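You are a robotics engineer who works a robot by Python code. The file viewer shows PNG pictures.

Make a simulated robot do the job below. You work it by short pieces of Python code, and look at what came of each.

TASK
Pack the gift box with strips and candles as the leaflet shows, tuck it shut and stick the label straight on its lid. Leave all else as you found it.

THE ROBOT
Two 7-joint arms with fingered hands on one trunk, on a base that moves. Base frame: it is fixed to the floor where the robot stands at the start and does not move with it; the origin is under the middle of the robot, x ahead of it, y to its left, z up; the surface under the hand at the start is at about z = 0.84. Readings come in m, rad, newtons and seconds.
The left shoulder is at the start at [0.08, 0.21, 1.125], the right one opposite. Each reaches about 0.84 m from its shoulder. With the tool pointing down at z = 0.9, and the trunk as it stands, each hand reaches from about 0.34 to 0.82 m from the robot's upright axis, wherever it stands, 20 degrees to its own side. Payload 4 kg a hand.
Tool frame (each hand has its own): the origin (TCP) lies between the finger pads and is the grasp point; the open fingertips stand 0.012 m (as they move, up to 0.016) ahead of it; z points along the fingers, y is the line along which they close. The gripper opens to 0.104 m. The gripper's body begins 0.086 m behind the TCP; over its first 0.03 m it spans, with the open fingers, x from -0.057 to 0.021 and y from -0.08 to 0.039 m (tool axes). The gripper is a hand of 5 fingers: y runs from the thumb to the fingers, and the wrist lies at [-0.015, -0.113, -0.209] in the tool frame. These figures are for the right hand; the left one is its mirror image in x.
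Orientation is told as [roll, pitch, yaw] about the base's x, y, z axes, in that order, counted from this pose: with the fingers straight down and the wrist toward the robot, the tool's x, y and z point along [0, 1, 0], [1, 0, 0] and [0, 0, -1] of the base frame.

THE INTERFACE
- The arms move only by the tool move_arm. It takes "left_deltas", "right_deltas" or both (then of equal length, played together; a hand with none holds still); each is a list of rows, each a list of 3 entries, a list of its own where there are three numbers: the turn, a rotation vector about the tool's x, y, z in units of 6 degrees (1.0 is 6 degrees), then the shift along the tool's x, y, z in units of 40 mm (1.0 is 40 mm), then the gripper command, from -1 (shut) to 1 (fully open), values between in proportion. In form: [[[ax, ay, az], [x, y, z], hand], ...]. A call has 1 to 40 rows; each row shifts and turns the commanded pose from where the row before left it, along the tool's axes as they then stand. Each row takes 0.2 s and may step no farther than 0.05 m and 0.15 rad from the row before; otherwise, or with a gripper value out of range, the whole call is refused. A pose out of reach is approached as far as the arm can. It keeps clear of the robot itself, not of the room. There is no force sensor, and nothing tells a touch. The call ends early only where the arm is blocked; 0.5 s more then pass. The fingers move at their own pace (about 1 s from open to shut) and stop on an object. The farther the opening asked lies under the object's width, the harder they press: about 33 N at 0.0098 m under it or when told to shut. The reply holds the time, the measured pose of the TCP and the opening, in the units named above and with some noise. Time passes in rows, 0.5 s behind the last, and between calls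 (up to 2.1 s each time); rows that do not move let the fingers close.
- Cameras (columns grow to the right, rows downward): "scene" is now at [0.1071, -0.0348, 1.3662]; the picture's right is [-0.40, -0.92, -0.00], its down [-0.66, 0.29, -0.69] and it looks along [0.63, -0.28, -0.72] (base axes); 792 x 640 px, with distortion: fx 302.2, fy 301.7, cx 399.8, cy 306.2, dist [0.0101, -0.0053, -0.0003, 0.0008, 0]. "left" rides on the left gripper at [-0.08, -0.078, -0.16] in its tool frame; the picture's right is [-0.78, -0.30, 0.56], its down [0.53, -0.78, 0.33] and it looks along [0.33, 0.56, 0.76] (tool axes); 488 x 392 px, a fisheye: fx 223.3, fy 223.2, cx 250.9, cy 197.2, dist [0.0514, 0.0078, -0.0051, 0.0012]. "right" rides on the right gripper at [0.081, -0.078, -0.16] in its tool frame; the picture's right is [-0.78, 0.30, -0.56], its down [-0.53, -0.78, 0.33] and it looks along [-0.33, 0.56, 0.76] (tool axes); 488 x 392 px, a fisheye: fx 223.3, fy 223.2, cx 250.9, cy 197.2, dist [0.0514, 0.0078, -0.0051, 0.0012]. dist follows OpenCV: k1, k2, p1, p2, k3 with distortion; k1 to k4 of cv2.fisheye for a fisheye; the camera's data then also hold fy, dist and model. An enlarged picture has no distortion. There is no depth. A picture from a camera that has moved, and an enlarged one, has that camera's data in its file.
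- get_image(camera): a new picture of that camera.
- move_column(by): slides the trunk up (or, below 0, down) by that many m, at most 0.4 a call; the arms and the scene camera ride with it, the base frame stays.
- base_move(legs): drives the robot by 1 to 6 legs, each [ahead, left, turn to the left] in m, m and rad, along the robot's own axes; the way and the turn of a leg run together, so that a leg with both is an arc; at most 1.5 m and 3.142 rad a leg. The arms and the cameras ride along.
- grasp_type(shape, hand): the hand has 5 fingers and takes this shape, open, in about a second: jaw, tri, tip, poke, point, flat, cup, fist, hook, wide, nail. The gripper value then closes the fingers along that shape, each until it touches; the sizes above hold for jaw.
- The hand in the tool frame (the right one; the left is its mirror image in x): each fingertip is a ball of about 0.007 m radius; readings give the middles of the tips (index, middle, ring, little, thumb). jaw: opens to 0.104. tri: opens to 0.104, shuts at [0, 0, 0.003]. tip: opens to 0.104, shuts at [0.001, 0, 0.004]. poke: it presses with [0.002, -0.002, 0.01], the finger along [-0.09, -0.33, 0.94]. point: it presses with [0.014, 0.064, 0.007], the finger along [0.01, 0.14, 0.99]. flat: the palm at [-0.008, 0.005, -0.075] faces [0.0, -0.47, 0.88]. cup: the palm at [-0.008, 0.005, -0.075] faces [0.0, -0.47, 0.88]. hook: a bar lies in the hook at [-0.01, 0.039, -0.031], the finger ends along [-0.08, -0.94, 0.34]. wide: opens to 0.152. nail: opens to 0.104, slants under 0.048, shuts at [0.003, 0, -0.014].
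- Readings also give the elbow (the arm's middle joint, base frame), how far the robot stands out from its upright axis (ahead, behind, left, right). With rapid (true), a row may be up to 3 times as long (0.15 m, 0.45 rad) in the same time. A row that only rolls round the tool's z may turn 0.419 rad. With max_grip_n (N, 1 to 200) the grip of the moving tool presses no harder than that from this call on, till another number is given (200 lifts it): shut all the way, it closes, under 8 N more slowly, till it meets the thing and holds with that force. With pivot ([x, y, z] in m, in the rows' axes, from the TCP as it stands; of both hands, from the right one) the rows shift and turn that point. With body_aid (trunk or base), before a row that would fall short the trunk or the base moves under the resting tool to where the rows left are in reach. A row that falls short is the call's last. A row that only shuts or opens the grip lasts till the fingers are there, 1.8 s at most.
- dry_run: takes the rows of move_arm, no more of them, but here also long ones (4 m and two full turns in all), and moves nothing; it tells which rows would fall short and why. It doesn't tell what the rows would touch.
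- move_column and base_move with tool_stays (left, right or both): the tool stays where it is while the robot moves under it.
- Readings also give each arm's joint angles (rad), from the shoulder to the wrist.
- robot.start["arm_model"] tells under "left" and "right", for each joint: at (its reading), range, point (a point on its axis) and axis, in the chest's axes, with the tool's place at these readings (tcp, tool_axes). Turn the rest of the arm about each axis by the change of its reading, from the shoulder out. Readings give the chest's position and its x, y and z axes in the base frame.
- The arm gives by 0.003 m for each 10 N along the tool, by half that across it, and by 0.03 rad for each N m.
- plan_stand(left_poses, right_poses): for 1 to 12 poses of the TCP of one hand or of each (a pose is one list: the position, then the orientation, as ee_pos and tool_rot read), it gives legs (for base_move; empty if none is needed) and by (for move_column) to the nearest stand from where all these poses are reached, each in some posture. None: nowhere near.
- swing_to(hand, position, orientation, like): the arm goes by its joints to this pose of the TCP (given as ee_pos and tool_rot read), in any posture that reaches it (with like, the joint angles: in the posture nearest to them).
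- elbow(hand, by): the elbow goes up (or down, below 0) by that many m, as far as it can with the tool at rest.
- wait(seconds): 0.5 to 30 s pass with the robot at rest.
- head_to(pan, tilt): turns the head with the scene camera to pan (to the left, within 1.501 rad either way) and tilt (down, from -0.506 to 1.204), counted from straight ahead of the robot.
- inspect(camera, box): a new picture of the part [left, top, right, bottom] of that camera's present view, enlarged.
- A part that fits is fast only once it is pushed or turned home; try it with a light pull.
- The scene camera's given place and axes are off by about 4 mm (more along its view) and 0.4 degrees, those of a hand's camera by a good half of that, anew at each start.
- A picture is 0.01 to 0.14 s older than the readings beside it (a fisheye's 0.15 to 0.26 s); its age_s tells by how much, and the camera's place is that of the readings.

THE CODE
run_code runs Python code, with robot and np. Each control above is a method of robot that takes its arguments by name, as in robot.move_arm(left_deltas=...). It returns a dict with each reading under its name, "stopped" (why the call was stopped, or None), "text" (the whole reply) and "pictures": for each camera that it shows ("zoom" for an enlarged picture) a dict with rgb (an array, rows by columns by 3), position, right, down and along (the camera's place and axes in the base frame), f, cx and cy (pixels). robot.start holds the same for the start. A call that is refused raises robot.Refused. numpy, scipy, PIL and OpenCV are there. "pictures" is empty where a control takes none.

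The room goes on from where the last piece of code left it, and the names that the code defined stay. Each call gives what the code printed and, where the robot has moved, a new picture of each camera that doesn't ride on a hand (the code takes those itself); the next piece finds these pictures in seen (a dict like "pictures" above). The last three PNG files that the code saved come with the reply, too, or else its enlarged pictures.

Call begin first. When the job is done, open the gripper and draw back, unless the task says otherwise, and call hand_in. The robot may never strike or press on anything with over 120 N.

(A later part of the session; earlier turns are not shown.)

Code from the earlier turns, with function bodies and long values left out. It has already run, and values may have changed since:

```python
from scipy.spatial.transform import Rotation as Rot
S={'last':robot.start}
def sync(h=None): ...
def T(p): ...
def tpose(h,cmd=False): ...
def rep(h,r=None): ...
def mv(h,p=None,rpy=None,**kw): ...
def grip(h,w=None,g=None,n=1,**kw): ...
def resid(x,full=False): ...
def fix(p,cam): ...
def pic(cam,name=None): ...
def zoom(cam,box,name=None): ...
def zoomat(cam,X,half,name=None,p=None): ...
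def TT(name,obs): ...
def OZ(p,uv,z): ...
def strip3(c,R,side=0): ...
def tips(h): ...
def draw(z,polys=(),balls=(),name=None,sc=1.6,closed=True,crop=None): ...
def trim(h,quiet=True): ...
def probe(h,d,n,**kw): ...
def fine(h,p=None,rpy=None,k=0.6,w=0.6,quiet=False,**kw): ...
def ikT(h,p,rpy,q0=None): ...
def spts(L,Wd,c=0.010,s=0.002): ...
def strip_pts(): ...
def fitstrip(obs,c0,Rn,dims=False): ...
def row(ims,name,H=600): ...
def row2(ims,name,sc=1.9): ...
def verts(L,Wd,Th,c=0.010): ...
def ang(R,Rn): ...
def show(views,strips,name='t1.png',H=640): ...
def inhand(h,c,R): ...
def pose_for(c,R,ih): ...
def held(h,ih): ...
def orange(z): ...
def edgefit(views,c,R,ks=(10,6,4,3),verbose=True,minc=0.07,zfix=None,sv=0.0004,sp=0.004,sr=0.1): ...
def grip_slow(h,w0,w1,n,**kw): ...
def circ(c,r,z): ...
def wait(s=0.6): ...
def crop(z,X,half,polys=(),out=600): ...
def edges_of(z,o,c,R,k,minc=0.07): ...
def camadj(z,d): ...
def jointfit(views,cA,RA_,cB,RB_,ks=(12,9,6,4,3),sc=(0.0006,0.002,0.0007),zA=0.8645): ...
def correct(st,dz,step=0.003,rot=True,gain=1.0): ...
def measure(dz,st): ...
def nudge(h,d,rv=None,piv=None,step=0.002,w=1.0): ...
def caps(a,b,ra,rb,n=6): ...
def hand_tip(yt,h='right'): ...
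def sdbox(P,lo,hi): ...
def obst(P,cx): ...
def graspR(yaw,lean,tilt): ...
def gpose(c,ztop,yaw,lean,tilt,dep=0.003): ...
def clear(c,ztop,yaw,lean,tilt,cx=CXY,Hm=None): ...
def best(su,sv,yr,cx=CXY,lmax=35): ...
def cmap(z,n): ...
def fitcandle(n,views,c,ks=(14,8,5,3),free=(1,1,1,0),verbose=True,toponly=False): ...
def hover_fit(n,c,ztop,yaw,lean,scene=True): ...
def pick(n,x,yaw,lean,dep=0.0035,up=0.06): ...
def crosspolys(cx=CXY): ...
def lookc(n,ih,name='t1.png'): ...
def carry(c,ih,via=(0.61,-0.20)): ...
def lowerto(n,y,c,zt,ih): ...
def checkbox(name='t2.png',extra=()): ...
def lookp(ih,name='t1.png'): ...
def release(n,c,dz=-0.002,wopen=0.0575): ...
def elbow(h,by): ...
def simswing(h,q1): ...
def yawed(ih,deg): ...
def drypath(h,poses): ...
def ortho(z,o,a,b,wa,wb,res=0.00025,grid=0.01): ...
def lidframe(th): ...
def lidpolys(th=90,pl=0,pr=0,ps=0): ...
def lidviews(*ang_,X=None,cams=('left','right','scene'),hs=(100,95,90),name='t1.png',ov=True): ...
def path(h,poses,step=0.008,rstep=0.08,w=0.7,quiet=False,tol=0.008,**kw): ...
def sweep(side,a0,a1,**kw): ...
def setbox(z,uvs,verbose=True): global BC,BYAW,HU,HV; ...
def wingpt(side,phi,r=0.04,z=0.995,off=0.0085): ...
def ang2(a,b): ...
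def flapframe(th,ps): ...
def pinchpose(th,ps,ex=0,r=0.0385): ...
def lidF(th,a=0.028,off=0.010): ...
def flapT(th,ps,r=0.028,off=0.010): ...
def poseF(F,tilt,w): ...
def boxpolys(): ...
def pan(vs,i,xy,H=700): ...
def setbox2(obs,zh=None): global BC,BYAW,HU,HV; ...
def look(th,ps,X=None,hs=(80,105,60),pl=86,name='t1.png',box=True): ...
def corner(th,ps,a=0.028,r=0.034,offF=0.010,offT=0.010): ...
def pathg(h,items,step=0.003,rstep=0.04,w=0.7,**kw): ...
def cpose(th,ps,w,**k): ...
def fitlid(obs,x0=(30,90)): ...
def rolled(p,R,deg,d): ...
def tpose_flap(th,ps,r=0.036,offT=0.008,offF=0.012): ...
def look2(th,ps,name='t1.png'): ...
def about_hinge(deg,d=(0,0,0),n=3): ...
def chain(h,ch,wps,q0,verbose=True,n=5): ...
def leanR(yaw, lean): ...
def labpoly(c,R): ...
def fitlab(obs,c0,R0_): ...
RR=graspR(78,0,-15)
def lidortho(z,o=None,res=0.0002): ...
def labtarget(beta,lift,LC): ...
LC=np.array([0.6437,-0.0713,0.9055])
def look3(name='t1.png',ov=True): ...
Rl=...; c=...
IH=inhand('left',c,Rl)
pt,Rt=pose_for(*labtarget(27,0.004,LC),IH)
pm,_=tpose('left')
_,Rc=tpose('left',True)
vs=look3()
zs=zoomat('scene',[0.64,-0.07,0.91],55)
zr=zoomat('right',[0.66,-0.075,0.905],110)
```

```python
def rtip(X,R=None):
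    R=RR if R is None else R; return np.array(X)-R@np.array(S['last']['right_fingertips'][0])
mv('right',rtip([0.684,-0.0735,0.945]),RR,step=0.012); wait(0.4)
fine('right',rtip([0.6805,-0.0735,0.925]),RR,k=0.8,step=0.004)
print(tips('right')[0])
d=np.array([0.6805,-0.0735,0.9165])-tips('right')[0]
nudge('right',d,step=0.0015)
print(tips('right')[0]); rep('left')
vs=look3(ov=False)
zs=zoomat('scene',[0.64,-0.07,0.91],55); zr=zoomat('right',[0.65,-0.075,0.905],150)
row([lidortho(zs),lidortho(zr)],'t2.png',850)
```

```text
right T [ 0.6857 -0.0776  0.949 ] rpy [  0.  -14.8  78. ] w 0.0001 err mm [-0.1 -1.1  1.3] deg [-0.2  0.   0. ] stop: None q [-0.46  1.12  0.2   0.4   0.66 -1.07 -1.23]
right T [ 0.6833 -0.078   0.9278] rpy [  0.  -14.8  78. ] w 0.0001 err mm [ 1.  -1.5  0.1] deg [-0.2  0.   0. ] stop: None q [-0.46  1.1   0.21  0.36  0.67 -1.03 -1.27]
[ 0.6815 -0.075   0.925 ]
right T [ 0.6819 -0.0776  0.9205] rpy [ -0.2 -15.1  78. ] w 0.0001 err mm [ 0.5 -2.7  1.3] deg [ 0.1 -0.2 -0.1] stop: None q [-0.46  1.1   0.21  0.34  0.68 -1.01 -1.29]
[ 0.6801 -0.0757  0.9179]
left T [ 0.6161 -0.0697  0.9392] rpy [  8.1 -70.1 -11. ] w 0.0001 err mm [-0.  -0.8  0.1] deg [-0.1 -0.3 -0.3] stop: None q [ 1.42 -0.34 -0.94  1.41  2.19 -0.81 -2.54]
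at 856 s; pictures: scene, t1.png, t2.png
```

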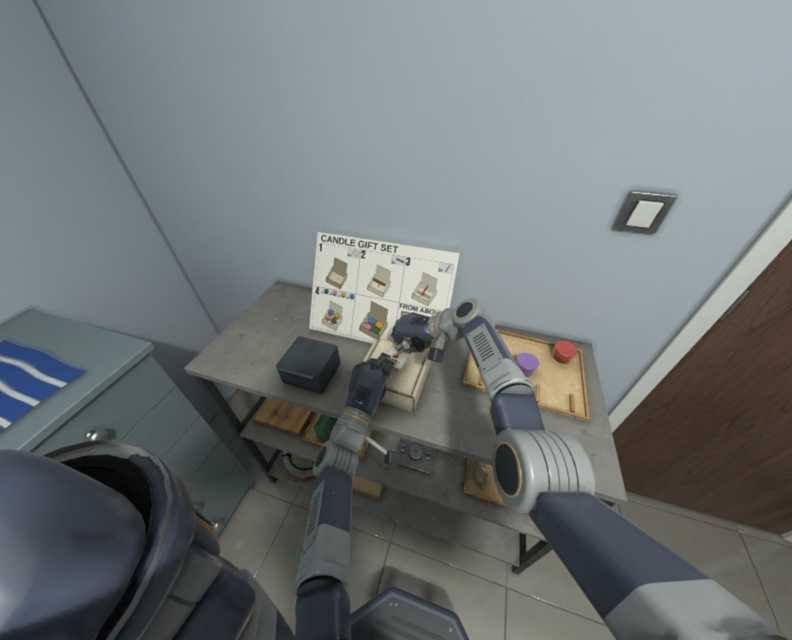

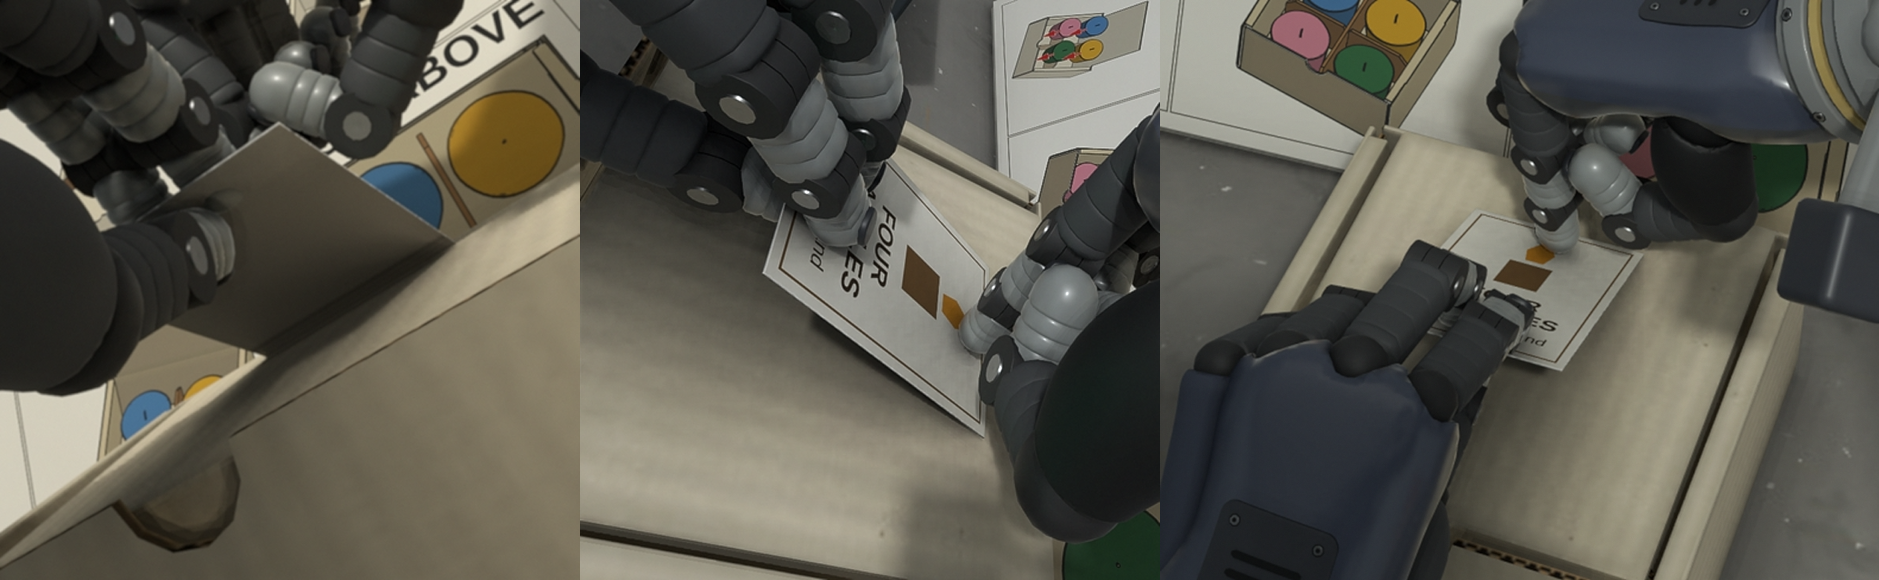

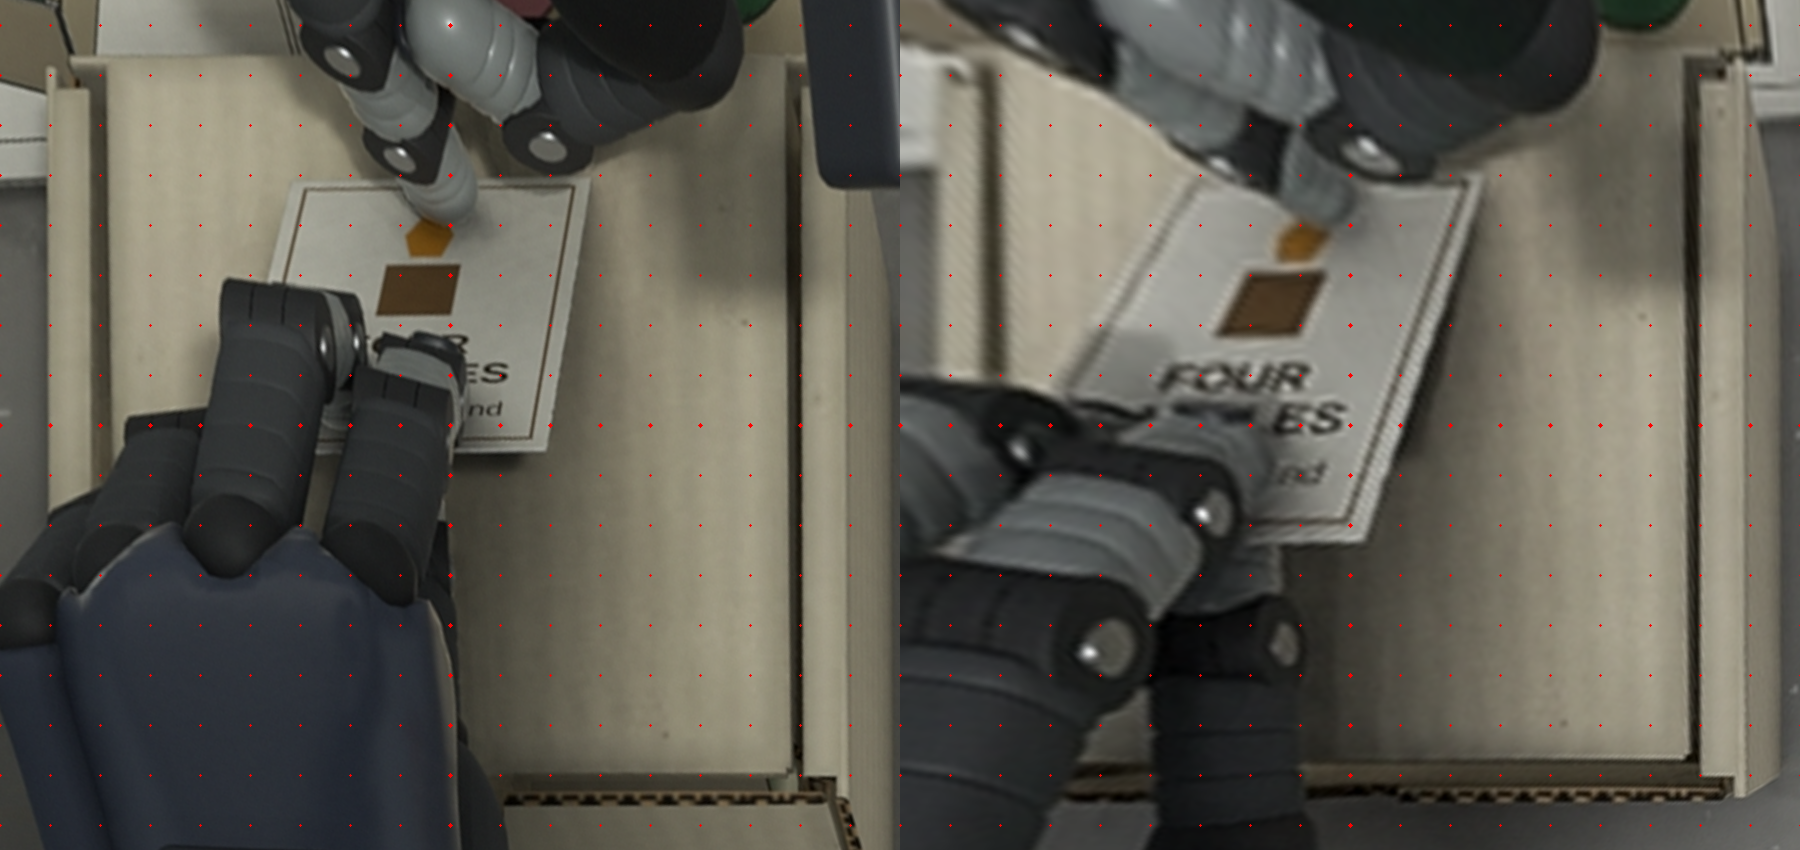

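```python
nudge('right',[0,0.001,-0.002],step=0.001,w=0.5)
p,R=tpose('left',True)
pathg('left',[(p+R[:,1]*0.002,R,0.005),(p+R[:,1]*0.004,R,0.012)],step=0.0007,w=0.6)
print(S['last']['left_fingertips'],tips('right')[0])
vs=look3(ov=False)
zs=zoomat('scene',[0.64,-0.07,0.91],55); zr=zoomat('right',[0.65,-0.075,0.905],150)
row([lidortho(zs),lidortho(zr)],'t2.png',850)
```

```text
right T [ 0.6829 -0.0765  0.9202] rpy [ -0.3 -15.2  77.9] w 0.0001 err mm [ 1.5 -2.6  3. ] deg [ 0.1 -0.3 -0.2] stop: None q [-0.46  1.11  0.22  0.32  0.68 -1.   -1.3 ]
left T [ 0.6189 -0.0702  0.9439] rpy [  8.3 -70.  -11. ] w 0.0127 err mm [ 1.4 -1.   1. ] deg [-0.1 -0.2 -0.1] stop: None q [ 1.43 -0.34 -0.96  1.42  2.19 -0.79 -2.54]
[[-0.0074, 0.0134, 0.0042], [0.0082, 0.0123, 0.0045], [0.0242, -0.0071, -0.0562], [0.0369, -0.0074, -0.0623], [0.0002, -0.0131, 0.0035]] [ 0.6805 -0.0738  0.9118]
at 860 s; pictures: scene, t1.png, t2.png
```

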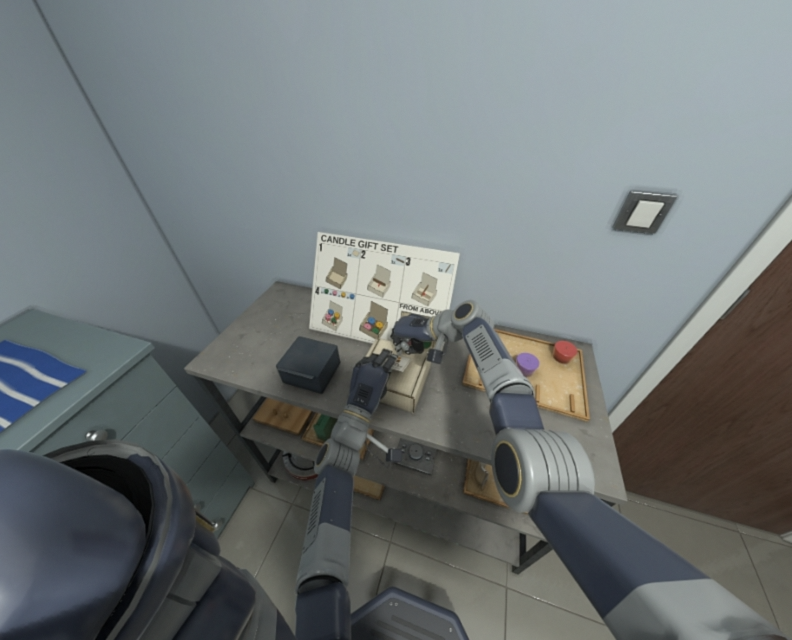

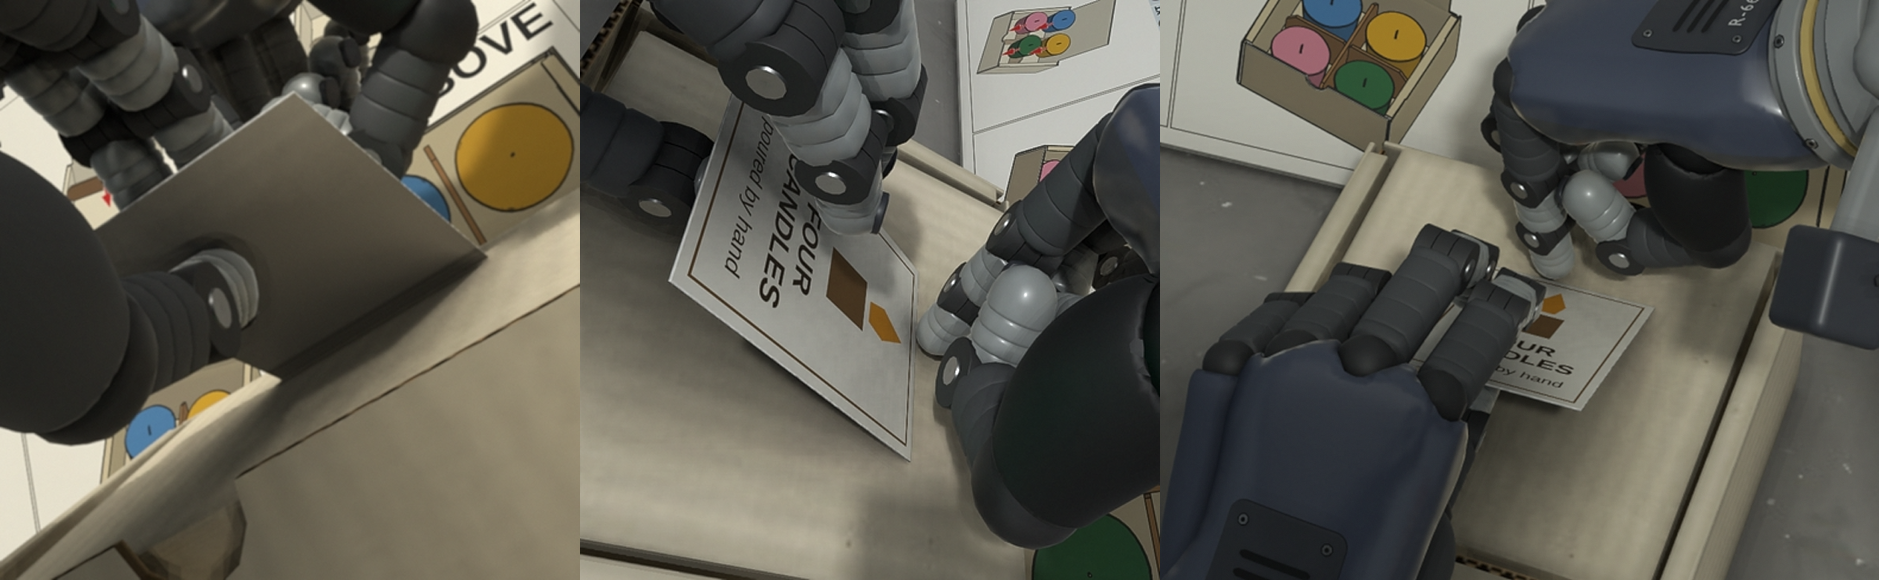

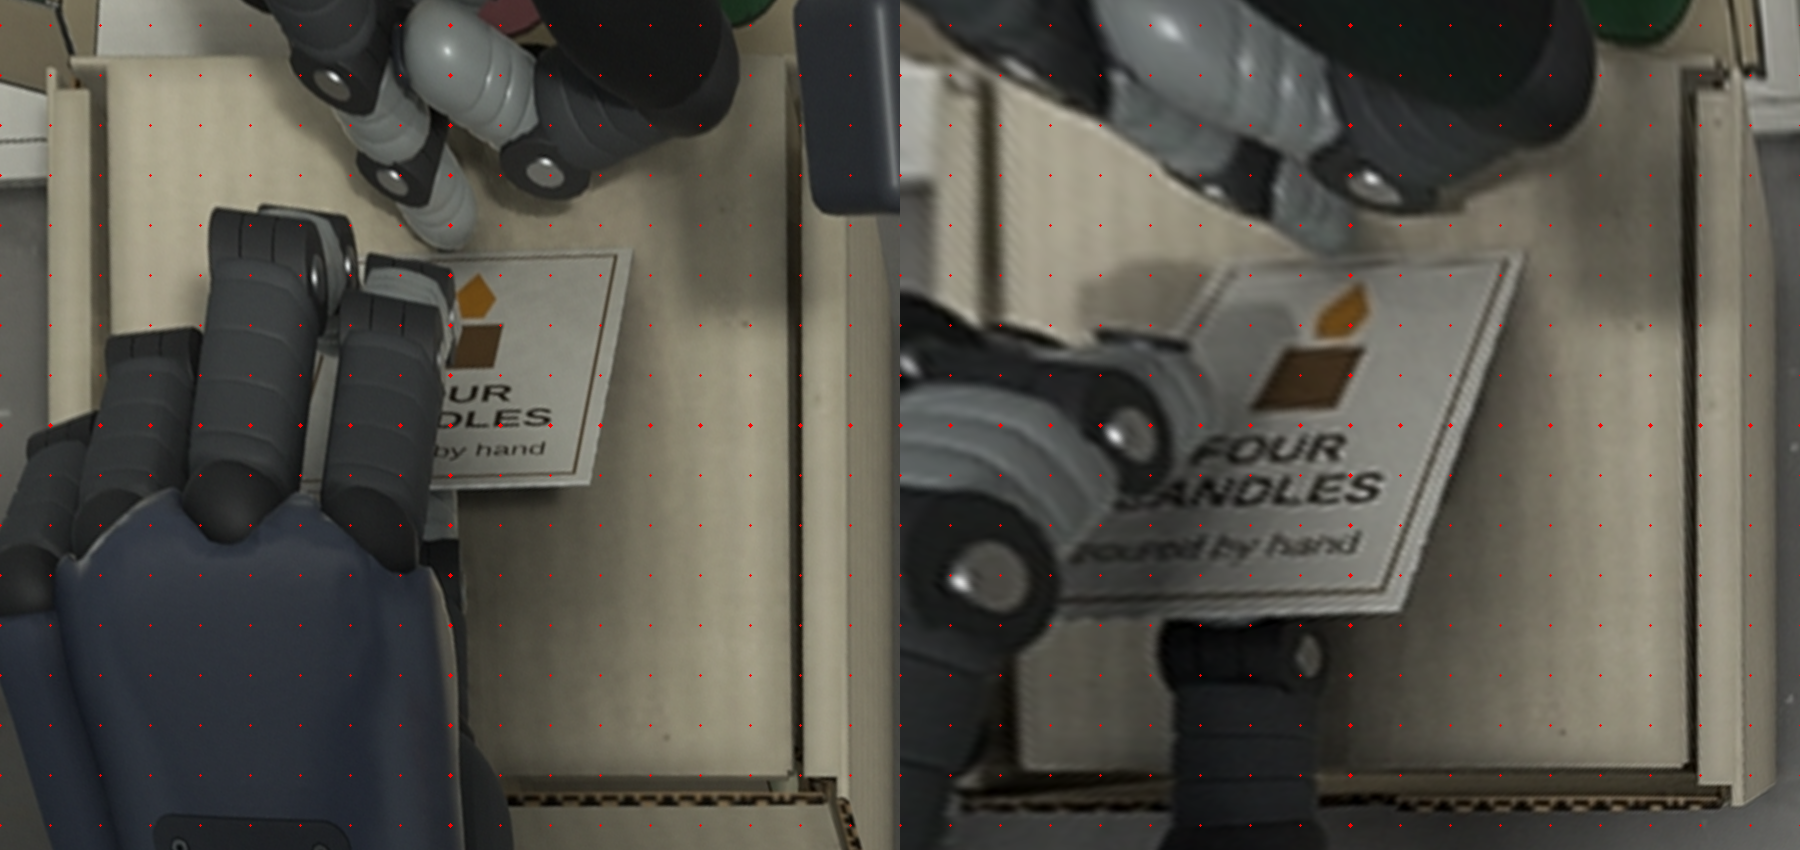

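```python
c,Rl=fitlab([('NR',pan(vs,0,(297,93),850)),('FR',pan(vs,0,(487,256),850)),('FL',pan(vs,0,(280,377),850)),
 ('NR',pan(vs,1,(669,280),850)),('FR',pan(vs,1,(910,460),850)),('FL',pan(vs,1,(917,276),850)),
 ('NR',pan(vs,2,(1581,411),850)),('FR',pan(vs,2,(1653,307),850))],c,Rl)
print(labpoly(c,Rl)); print('tips in label frame',np.round((tips('left')-c)@Rl,4))
sync('right'); p,R=tpose('right',True)
fine('right',p+[0.004,0,0.012],R,k=0,step=0.003,w=0,quiet=True)
mv('right',[0.715,-0.105,0.985],RR,step=0.015); wait(0.6)
def look4(c,Rl,name='t1.png',ov=True):
    vs=(zoomat('left',c,65),zoomat('right',c,85),zoomat('scene',c,45))
    row([draw(z,[labpoly(c,Rl)] if ov else []) for z in vs],name,850); return vs
vs=look4(c,Rl)
```

```text
label [ 0.6361 -0.0789  0.9279] yaw,pitch,roll [-0.9 29.1  0.1] res [-1.2 -0.  -0.7  0.2 -0.7  0.6 -0.3  1.3  0.   1.6  0.3 -0.3 -0.3 -0.2  0.4  0. ]
[[ 0.5972 -0.0483  0.9498]
 [ 0.5963 -0.1083  0.9498]
 [ 0.6749 -0.1095  0.906 ]
 [ 0.6759 -0.0495  0.9061]]
tips in label frame [[-0.0211  0.0002  0.019 ]
 [-0.0204  0.0159  0.0189]
 [-0.0769  0.0343 -0.0091]
 [-0.0827  0.0471 -0.0096]
 [-0.0173  0.0094 -0.0068]]
right T [ 0.7172 -0.1052  0.9831] rpy [  0.2 -15.3  78. ] w 0.0001 err mm [ 2.2 -0.2 -1.9] deg [0.3 0.1 0. ] stop: None q [-0.38  1.25  0.2   0.26  0.67 -1.11 -1.27]
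at 864 s; pictures: scene, t1.png
```

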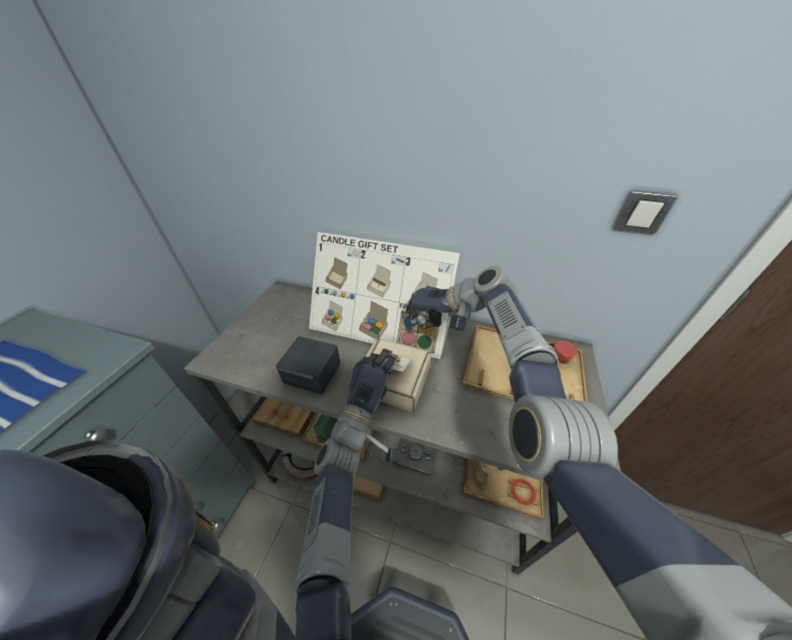

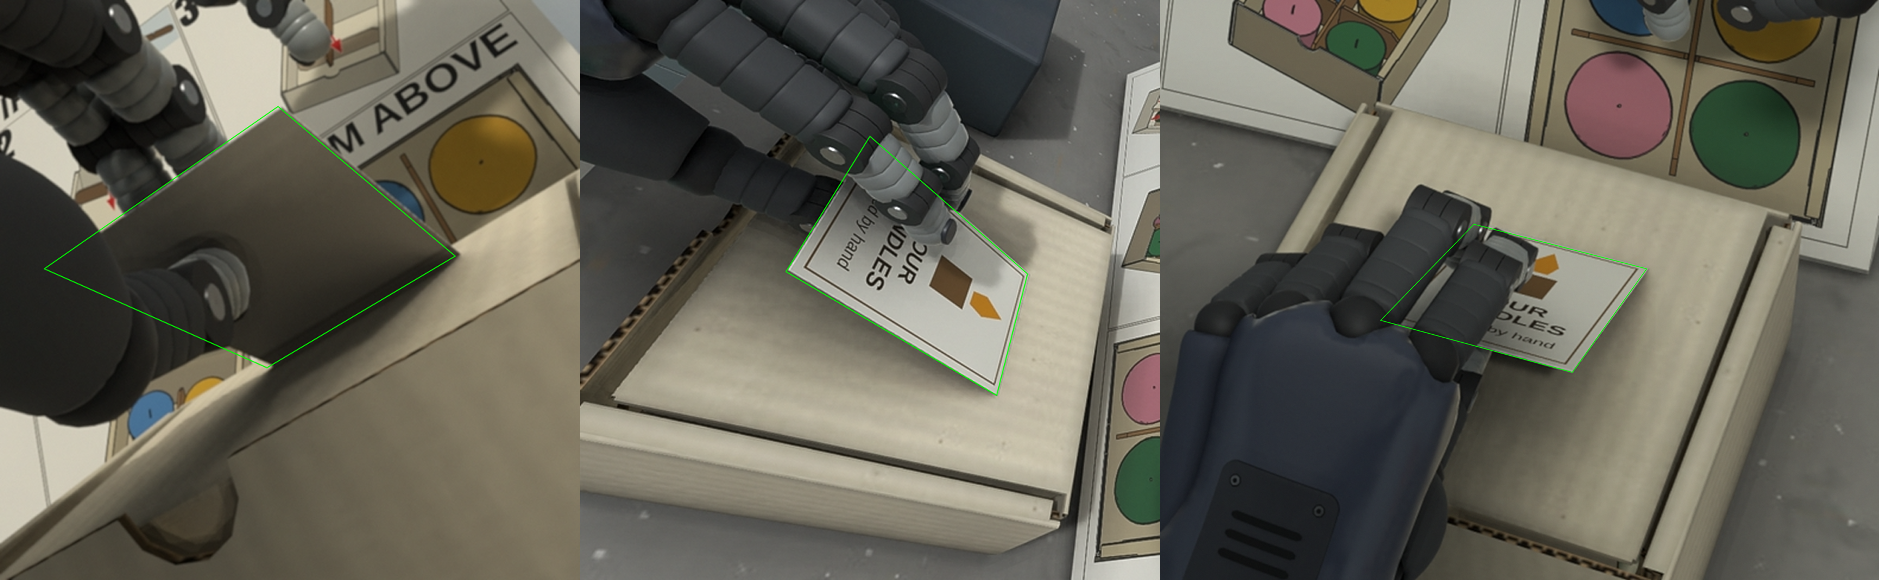

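```python
p,R=tpose('left',True)
pathg('left',[(p-R[:,1]*0.0025,R,0.006),(p-R[:,1]*0.005,R,0.002)],step=0.0008,w=0.5,max_grip_n=7)
grip('left',g=-1,max_grip_n=7,n=2); wait(0.6)
print(S['last']['left_fingertips'])
vs=look4(c,Rl,'t2.png')
nudge('left',[0,0,0.006],step=0.002,w=0.7)
vs=look4(c+[0,0,0.006],Rl,ov=False)
```

```text
left T [ 0.6163 -0.0705  0.938 ] rpy [  8.3 -70.1 -11.1] w 0.0018 err mm [ 0.5 -1.6 -0.2] deg [-0.1 -0.3 -0.2] stop: None q [ 1.43 -0.34 -0.95  1.41  2.19 -0.81 -2.55]
left T [ 0.6163 -0.0705  0.938 ] rpy [  8.3 -70.1 -11.1] w 0.0018 err mm [ 0.5 -1.6 -0.2] deg [-0.1 -0.3 -0.2] stop: None q [ 1.43 -0.34 -0.95  1.41  2.19 -0.81 -2.55]
[[-0.0083, 0.0072, 0.0034], [0.008, 0.0048, 0.0034], [0.025, -0.005, -0.0663], [0.0366, -0.0053, -0.071], [-0.0003, -0.0029, 0.0011]]
left T [ 0.6171 -0.0694  0.9443] rpy [  8.2 -70.  -11.1] w 0.0018 err mm [ 1.3 -0.6  0.1] deg [-0.1 -0.2 -0.3] stop: None q [ 1.42 -0.34 -0.94  1.43  2.18 -0.79 -2.53]
at 870 s; pictures: scene, t2.png, t1.png
```

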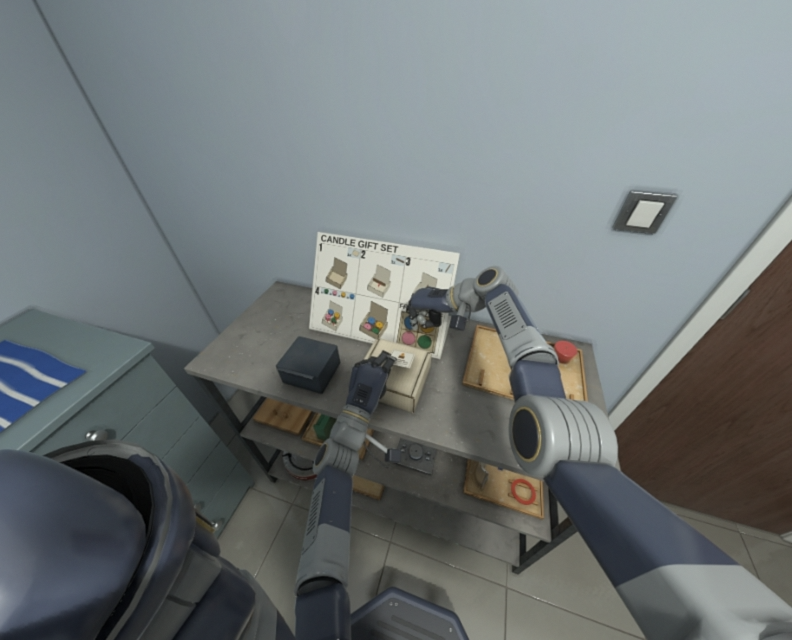

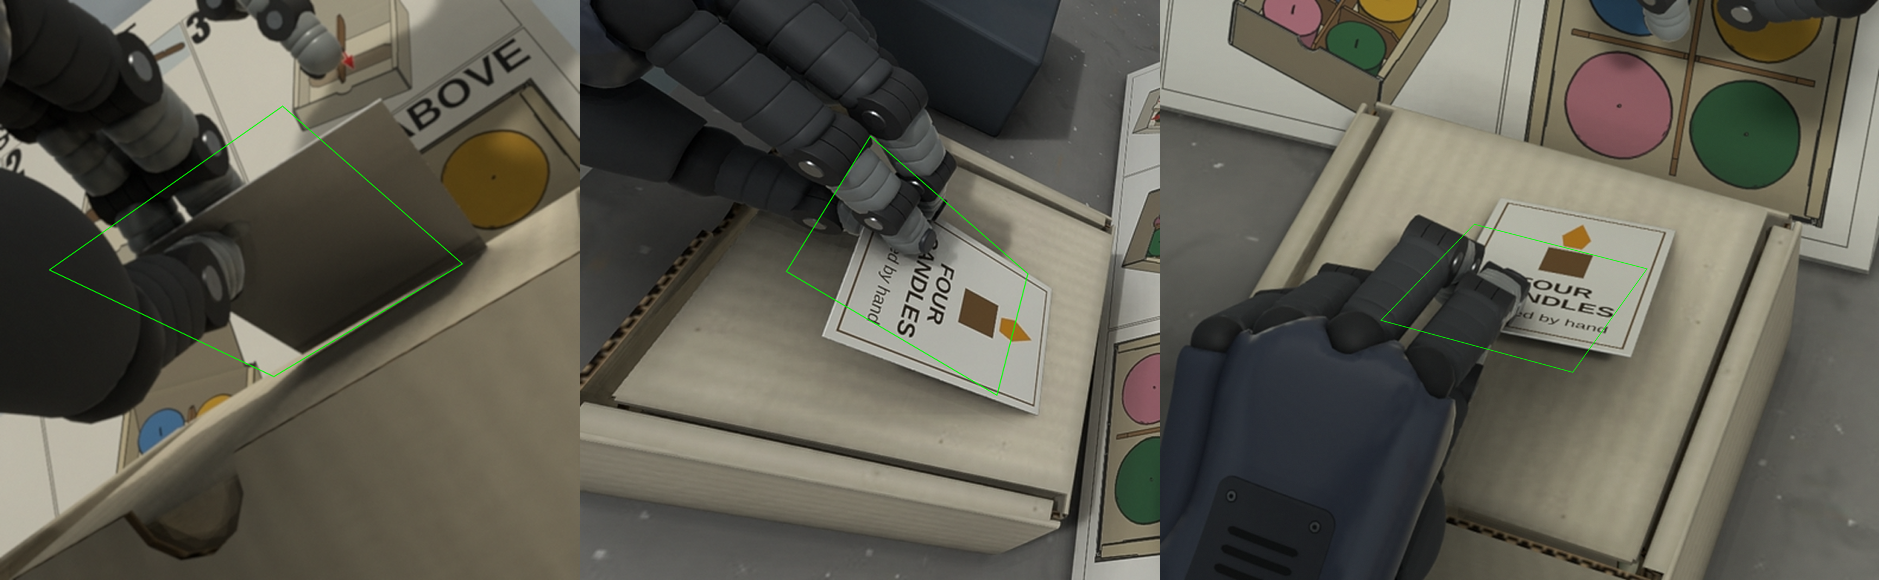

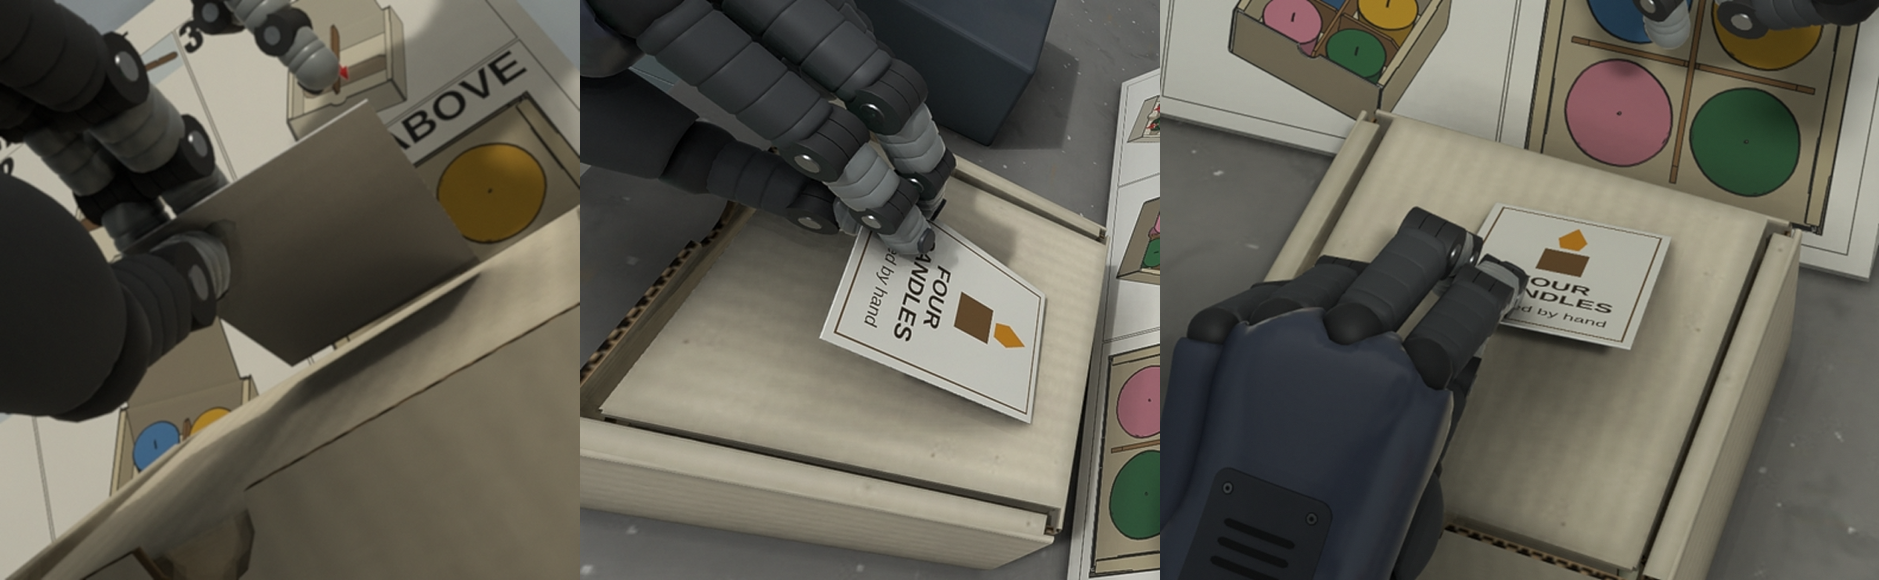

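```python
c,Rl=fitlab([('NR',pan(vs,0,(366,99),850)),('FR',pan(vs,0,(478,262),850)),('FL',pan(vs,0,(293,365),850)),
 ('NR',pan(vs,1,(820,338),850)),('FR',pan(vs,1,(1029,423),850)),('FL',pan(vs,1,(1047,297),850)),
 ('NR',pan(vs,2,(1629,349),850)),('FR',pan(vs,2,(1670,236),850)),('FL',pan(vs,2,(1496,204),850))],c,Rl)
print(labpoly(c,Rl)); print('tips in label frame',np.round((tips('left')-c)@Rl,4)); IH=inhand('left',c,Rl)
```

```text
label [ 0.6493 -0.0871  0.9303] yaw,pitch,roll [ 5.4 27.4  2. ] res [ 0.2  0.2  0.9 -0.3  0.1  0.4 -0.2 -0.2  0.3  0.5 -0.9 -1.  -0.3 -0.4  0.3 -0.  -0.3 -0.9]
[[ 0.6073 -0.0609  0.952 ]
 [ 0.6119 -0.1207  0.9501]
 [ 0.6914 -0.1132  0.9086]
 [ 0.6868 -0.0534  0.9105]]
tips in label frame [[-0.0321  0.0114  0.0046]
 [-0.0299  0.0277  0.0035]
 [-0.0951  0.0537 -0.0142]
 [-0.0984  0.0658 -0.0142]
 [-0.032   0.0203 -0.0051]]
at 870 s; pictures: none, as the robot has not moved
```

```python
def labR(yaw,beta): return Rot.from_euler('ZY',[yaw,beta],degrees=True).as_matrix()
pA,RA=pose_for([0.62,-0.07,0.985],labR(3,22),IH)
pB,RB2=pose_for([0.57,0.05,0.985],labR(0,12),IH)
pC,RC=pose_for([0.555,0.15,0.96],labR(0,3),IH)
pD,RD=pose_for([0.555,0.15,0.932],labR(0,2),IH)
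print(pD,np.round(RD,2))
print(drypath('left',[(pA,RA),(pB,RB2),(pC,RC),(pD,RD),(pD-[0,0,0.016],RD)]))
path('left',[(pA,RA),(pB,RB2),(pC,RC),(pD,RD)],step=0.011,rstep=0.06)
c,Rl=held('left',IH)
vs=(zoomat('left',c,60),zoomat('scene',c,45))
row([draw(z,[labpoly(c,Rl)]) for z in vs],'t1.png',850)
```

```text
[0.5215 0.1705 0.9308] [[ 0.12 -0.11  0.99]
 [ 0.99 -0.06 -0.12]
 [ 0.07  0.99  0.1 ]]
10
every row is in reach
left fingertips at the last pose, as now bent (base frame): [[0.547, -0.031, 0.922], [0.555, -0.017, 0.921], [0.503, 0.03, 0.906], [0.504, 0.043, 0.906], [0.551, -0.023, 0.911]]
left T [0.5236 0.1718 0.9302] rpy [ 142.8  -83.1 -149.7] w 0.003 err mm [ 2.1  1.3 -0.6] deg [-0.1  0.2  0.1] stop: None q [ 1.2   0.36 -0.49  0.52  2.65 -1.75 -2.5 ]
at 878 s; pictures: scene, t1.png
```

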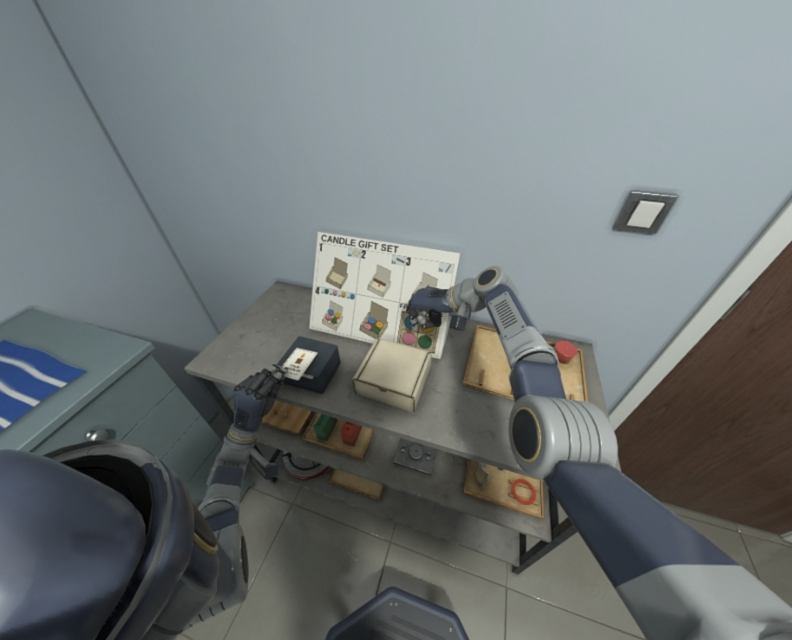

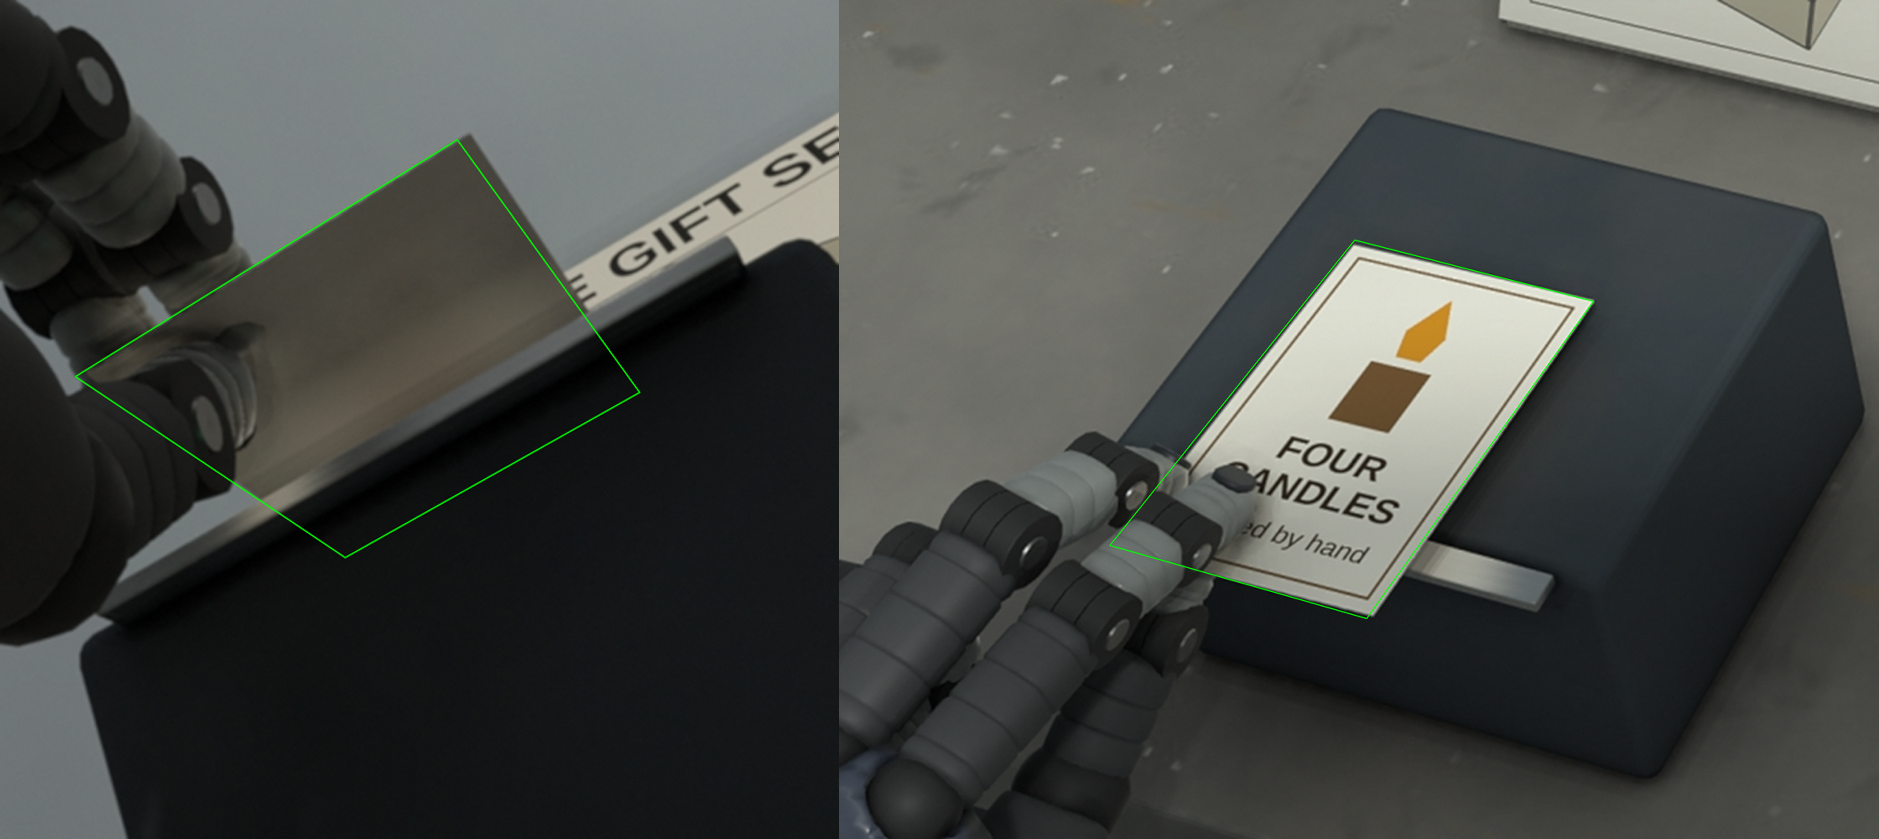

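```python
pE,RE=pose_for([0.557,0.151,0.9168],labR(0,1.5),IH)
fine('left',pE,RE,k=0.8,step=0.003)
c,Rl=held('left',IH); print(labpoly(c,Rl),tips('left')[4])
s0=zoomat('scene',c,35)
grip('left',g=-1,max_grip_n=2,n=3); wait(0.5)
s1=zoomat('scene',c,35)
grip_slow('left',0.002,0.014,3); wait(0.6)
s2=zoomat('scene',c,35); zl=zoomat('left',c,60)
row([draw(z,[labpoly(c,Rl)]) for z in (s0,s1,s2)],'t1.png',850)
row([draw(z,[labpoly(c,Rl)]) for z in (zl,)],'t2.png',700); print(S['last']['left_fingertips'])
```

```text
left T [0.5235 0.169  0.9162] rpy [ 144.9  -82.3 -151.8] w 0.003 err mm [-0.  -2.5  0.9] deg [ 0.1 -0.1 -0. ] stop: None q [ 1.04  0.41 -0.23  0.35  2.52 -1.85 -2.55]
[[0.512  0.1785 0.9188]
 [0.512  0.1185 0.9188]
 [0.602  0.1185 0.9166]
 [0.602  0.1785 0.9167]] [0.5254 0.169  0.9124]
left T [0.5235 0.1691 0.9162] rpy [ 144.9  -82.2 -151.8] w 0.0009 err mm [-0.  -2.4  0.9] deg [ 0.1 -0.2 -0. ] stop: None q [ 1.04  0.41 -0.23  0.35  2.52 -1.85 -2.54]
[[-0.0092, 0.0138, 0.0044], [0.0088, 0.0143, 0.0034], [0.0253, -0.0069, -0.0548], [0.0365, -0.0079, -0.0616], [0.0004, -0.0154, 0.0029]]
at 884 s; pictures: scene, t1.png, t2.png
```

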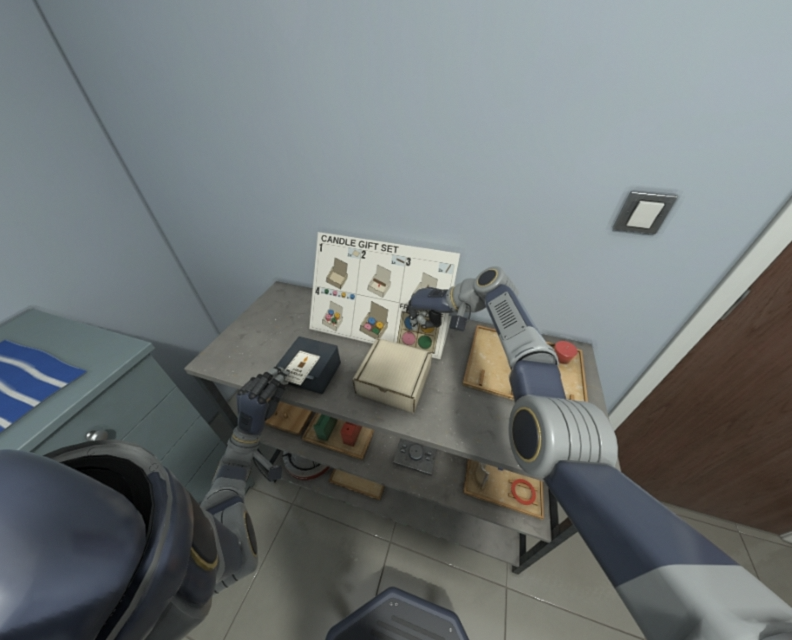

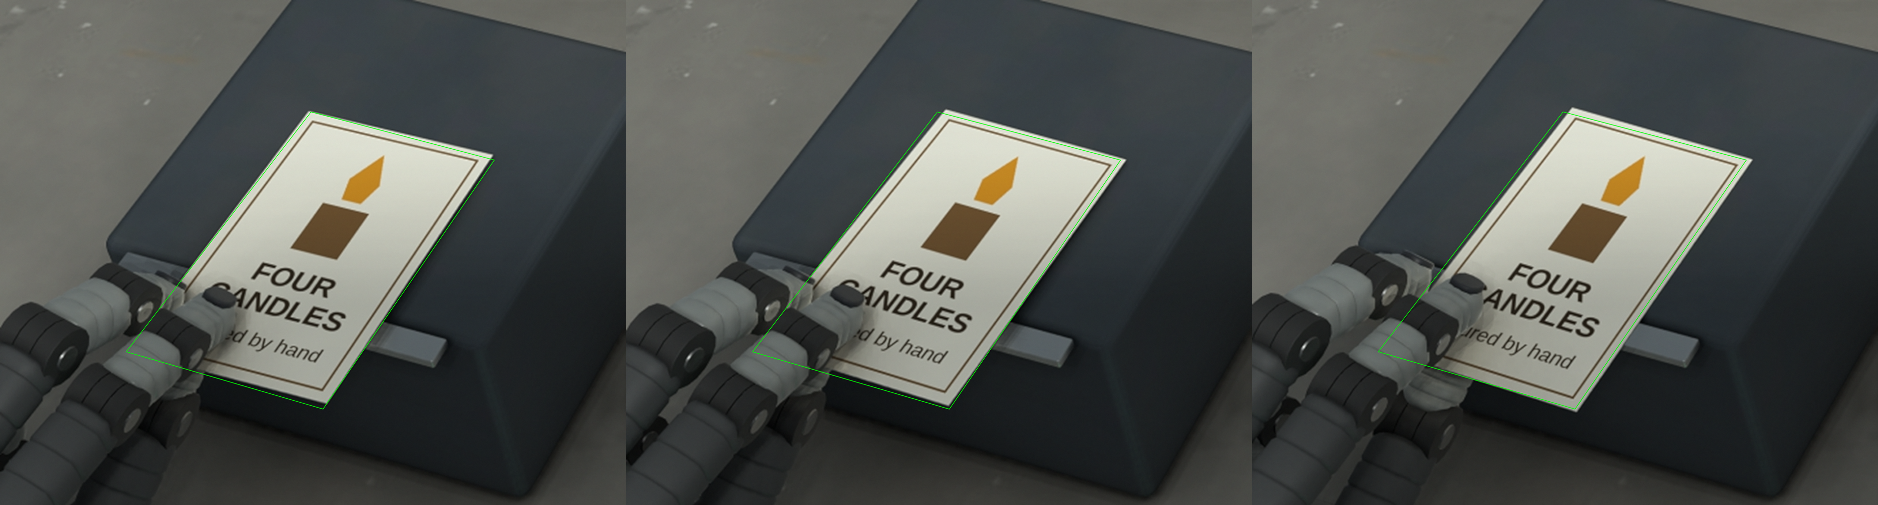

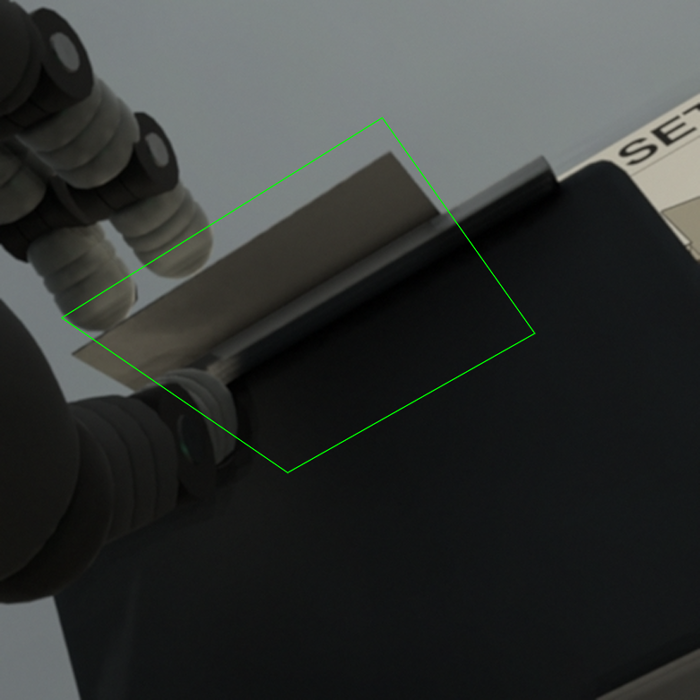

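```python
S3=(s0,s1,s2)
Pq=np.array([np.ravel(OZ(z,[uv],0.9155)) for z,uv in (pan(S3,2,(1572,108),850),pan(S3,2,(1752,160),850),pan(S3,2,(1577,411),850))]); print(Pq)
ex=Pq[1]-Pq[2]; yawL=np.degrees(np.arctan2(ex[1],ex[0])); c=(Pq[0]+Pq[2])/2; Rl=labR(yawL,0); print(c,yawL)
RP=graspR(yawL,0,-95); X=c-Rl[:,0]*0.034; X[2]=0.915
grip('left',0.02,n=2)
fine('left',X-RP@[0,0.0005,0.003],RP,k=0.8,step=0.004)
fine('left',X-RP@[0,0.0005,0.003],RP,k=0.9,step=0.002)
print(np.round((tips('left')-c)@Rl,4))
s0=zoomat('scene',c,35)
grip_slow('left',0.02,0.005,4,max_grip_n=4); wait(0.5)
grip('left',g=-1,max_grip_n=5,n=2); wait(0.6)
s1=zoomat('scene',c,35); zl=zoomat('left',c,60)
print(np.round((tips('left')-c)@Rl,4))
row([draw(z,[labpoly(c,Rl)]) for z in (s0,s1,zl)],'t1.png',850)
```

```text
[[0.6049 0.1767 0.9155]
 [0.6033 0.1167 0.9155]
 [0.5134 0.1188 0.9155]]
[0.5592 0.1478 0.9155] -1.3353340496167216
left T [0.5235 0.1691 0.9162] rpy [ 144.9  -82.2 -151.8] w 0.019 err mm [-0.  -2.4  0.9] deg [ 0.1 -0.2 -0. ] stop: None q [ 1.04  0.41 -0.23  0.35  2.52 -1.85 -2.54]
left T [0.5231 0.1497 0.9142] rpy [179.  -84.7 179.5] w 0.0186 err mm [ 0.8  1.  -0. ] deg [ 0.1 -0.3 -0.1] stop: None q [ 1.02  0.22 -0.19  0.61  2.58 -1.69 -2.53]
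left T [0.5216 0.149  0.9141] rpy [-178.4  -85.3  177.2] w 0.0186 err mm [-0.6  0.4 -0.1] deg [-0.1  0.3  0.1] stop: None q [ 1.02  0.21 -0.19  0.63  2.57 -1.68 -2.52]
[[-0.0349 -0.0076  0.0162]
 [-0.0351  0.0097  0.0159]
 [-0.0916  0.0256 -0.0129]
 [-0.0984  0.0367 -0.0144]
 [-0.0333  0.001  -0.0189]]
left T [0.5217 0.1491 0.9141] rpy [-178.4  -85.3  177.2] w 0.0001 err mm [-0.6  0.5 -0.1] deg [-0.1  0.3  0.1] stop: None q [ 1.02  0.21 -0.19  0.63  2.57 -1.68 -2.52]
[[-0.0321 -0.0099  0.0032]
 [-0.0338  0.0093  0.0042]
 [-0.0998  0.0248 -0.0142]
 [-0.1049  0.0357 -0.0138]
 [-0.0335  0.0001 -0.008 ]]
at 893 s; pictures: scene, t1.png
```

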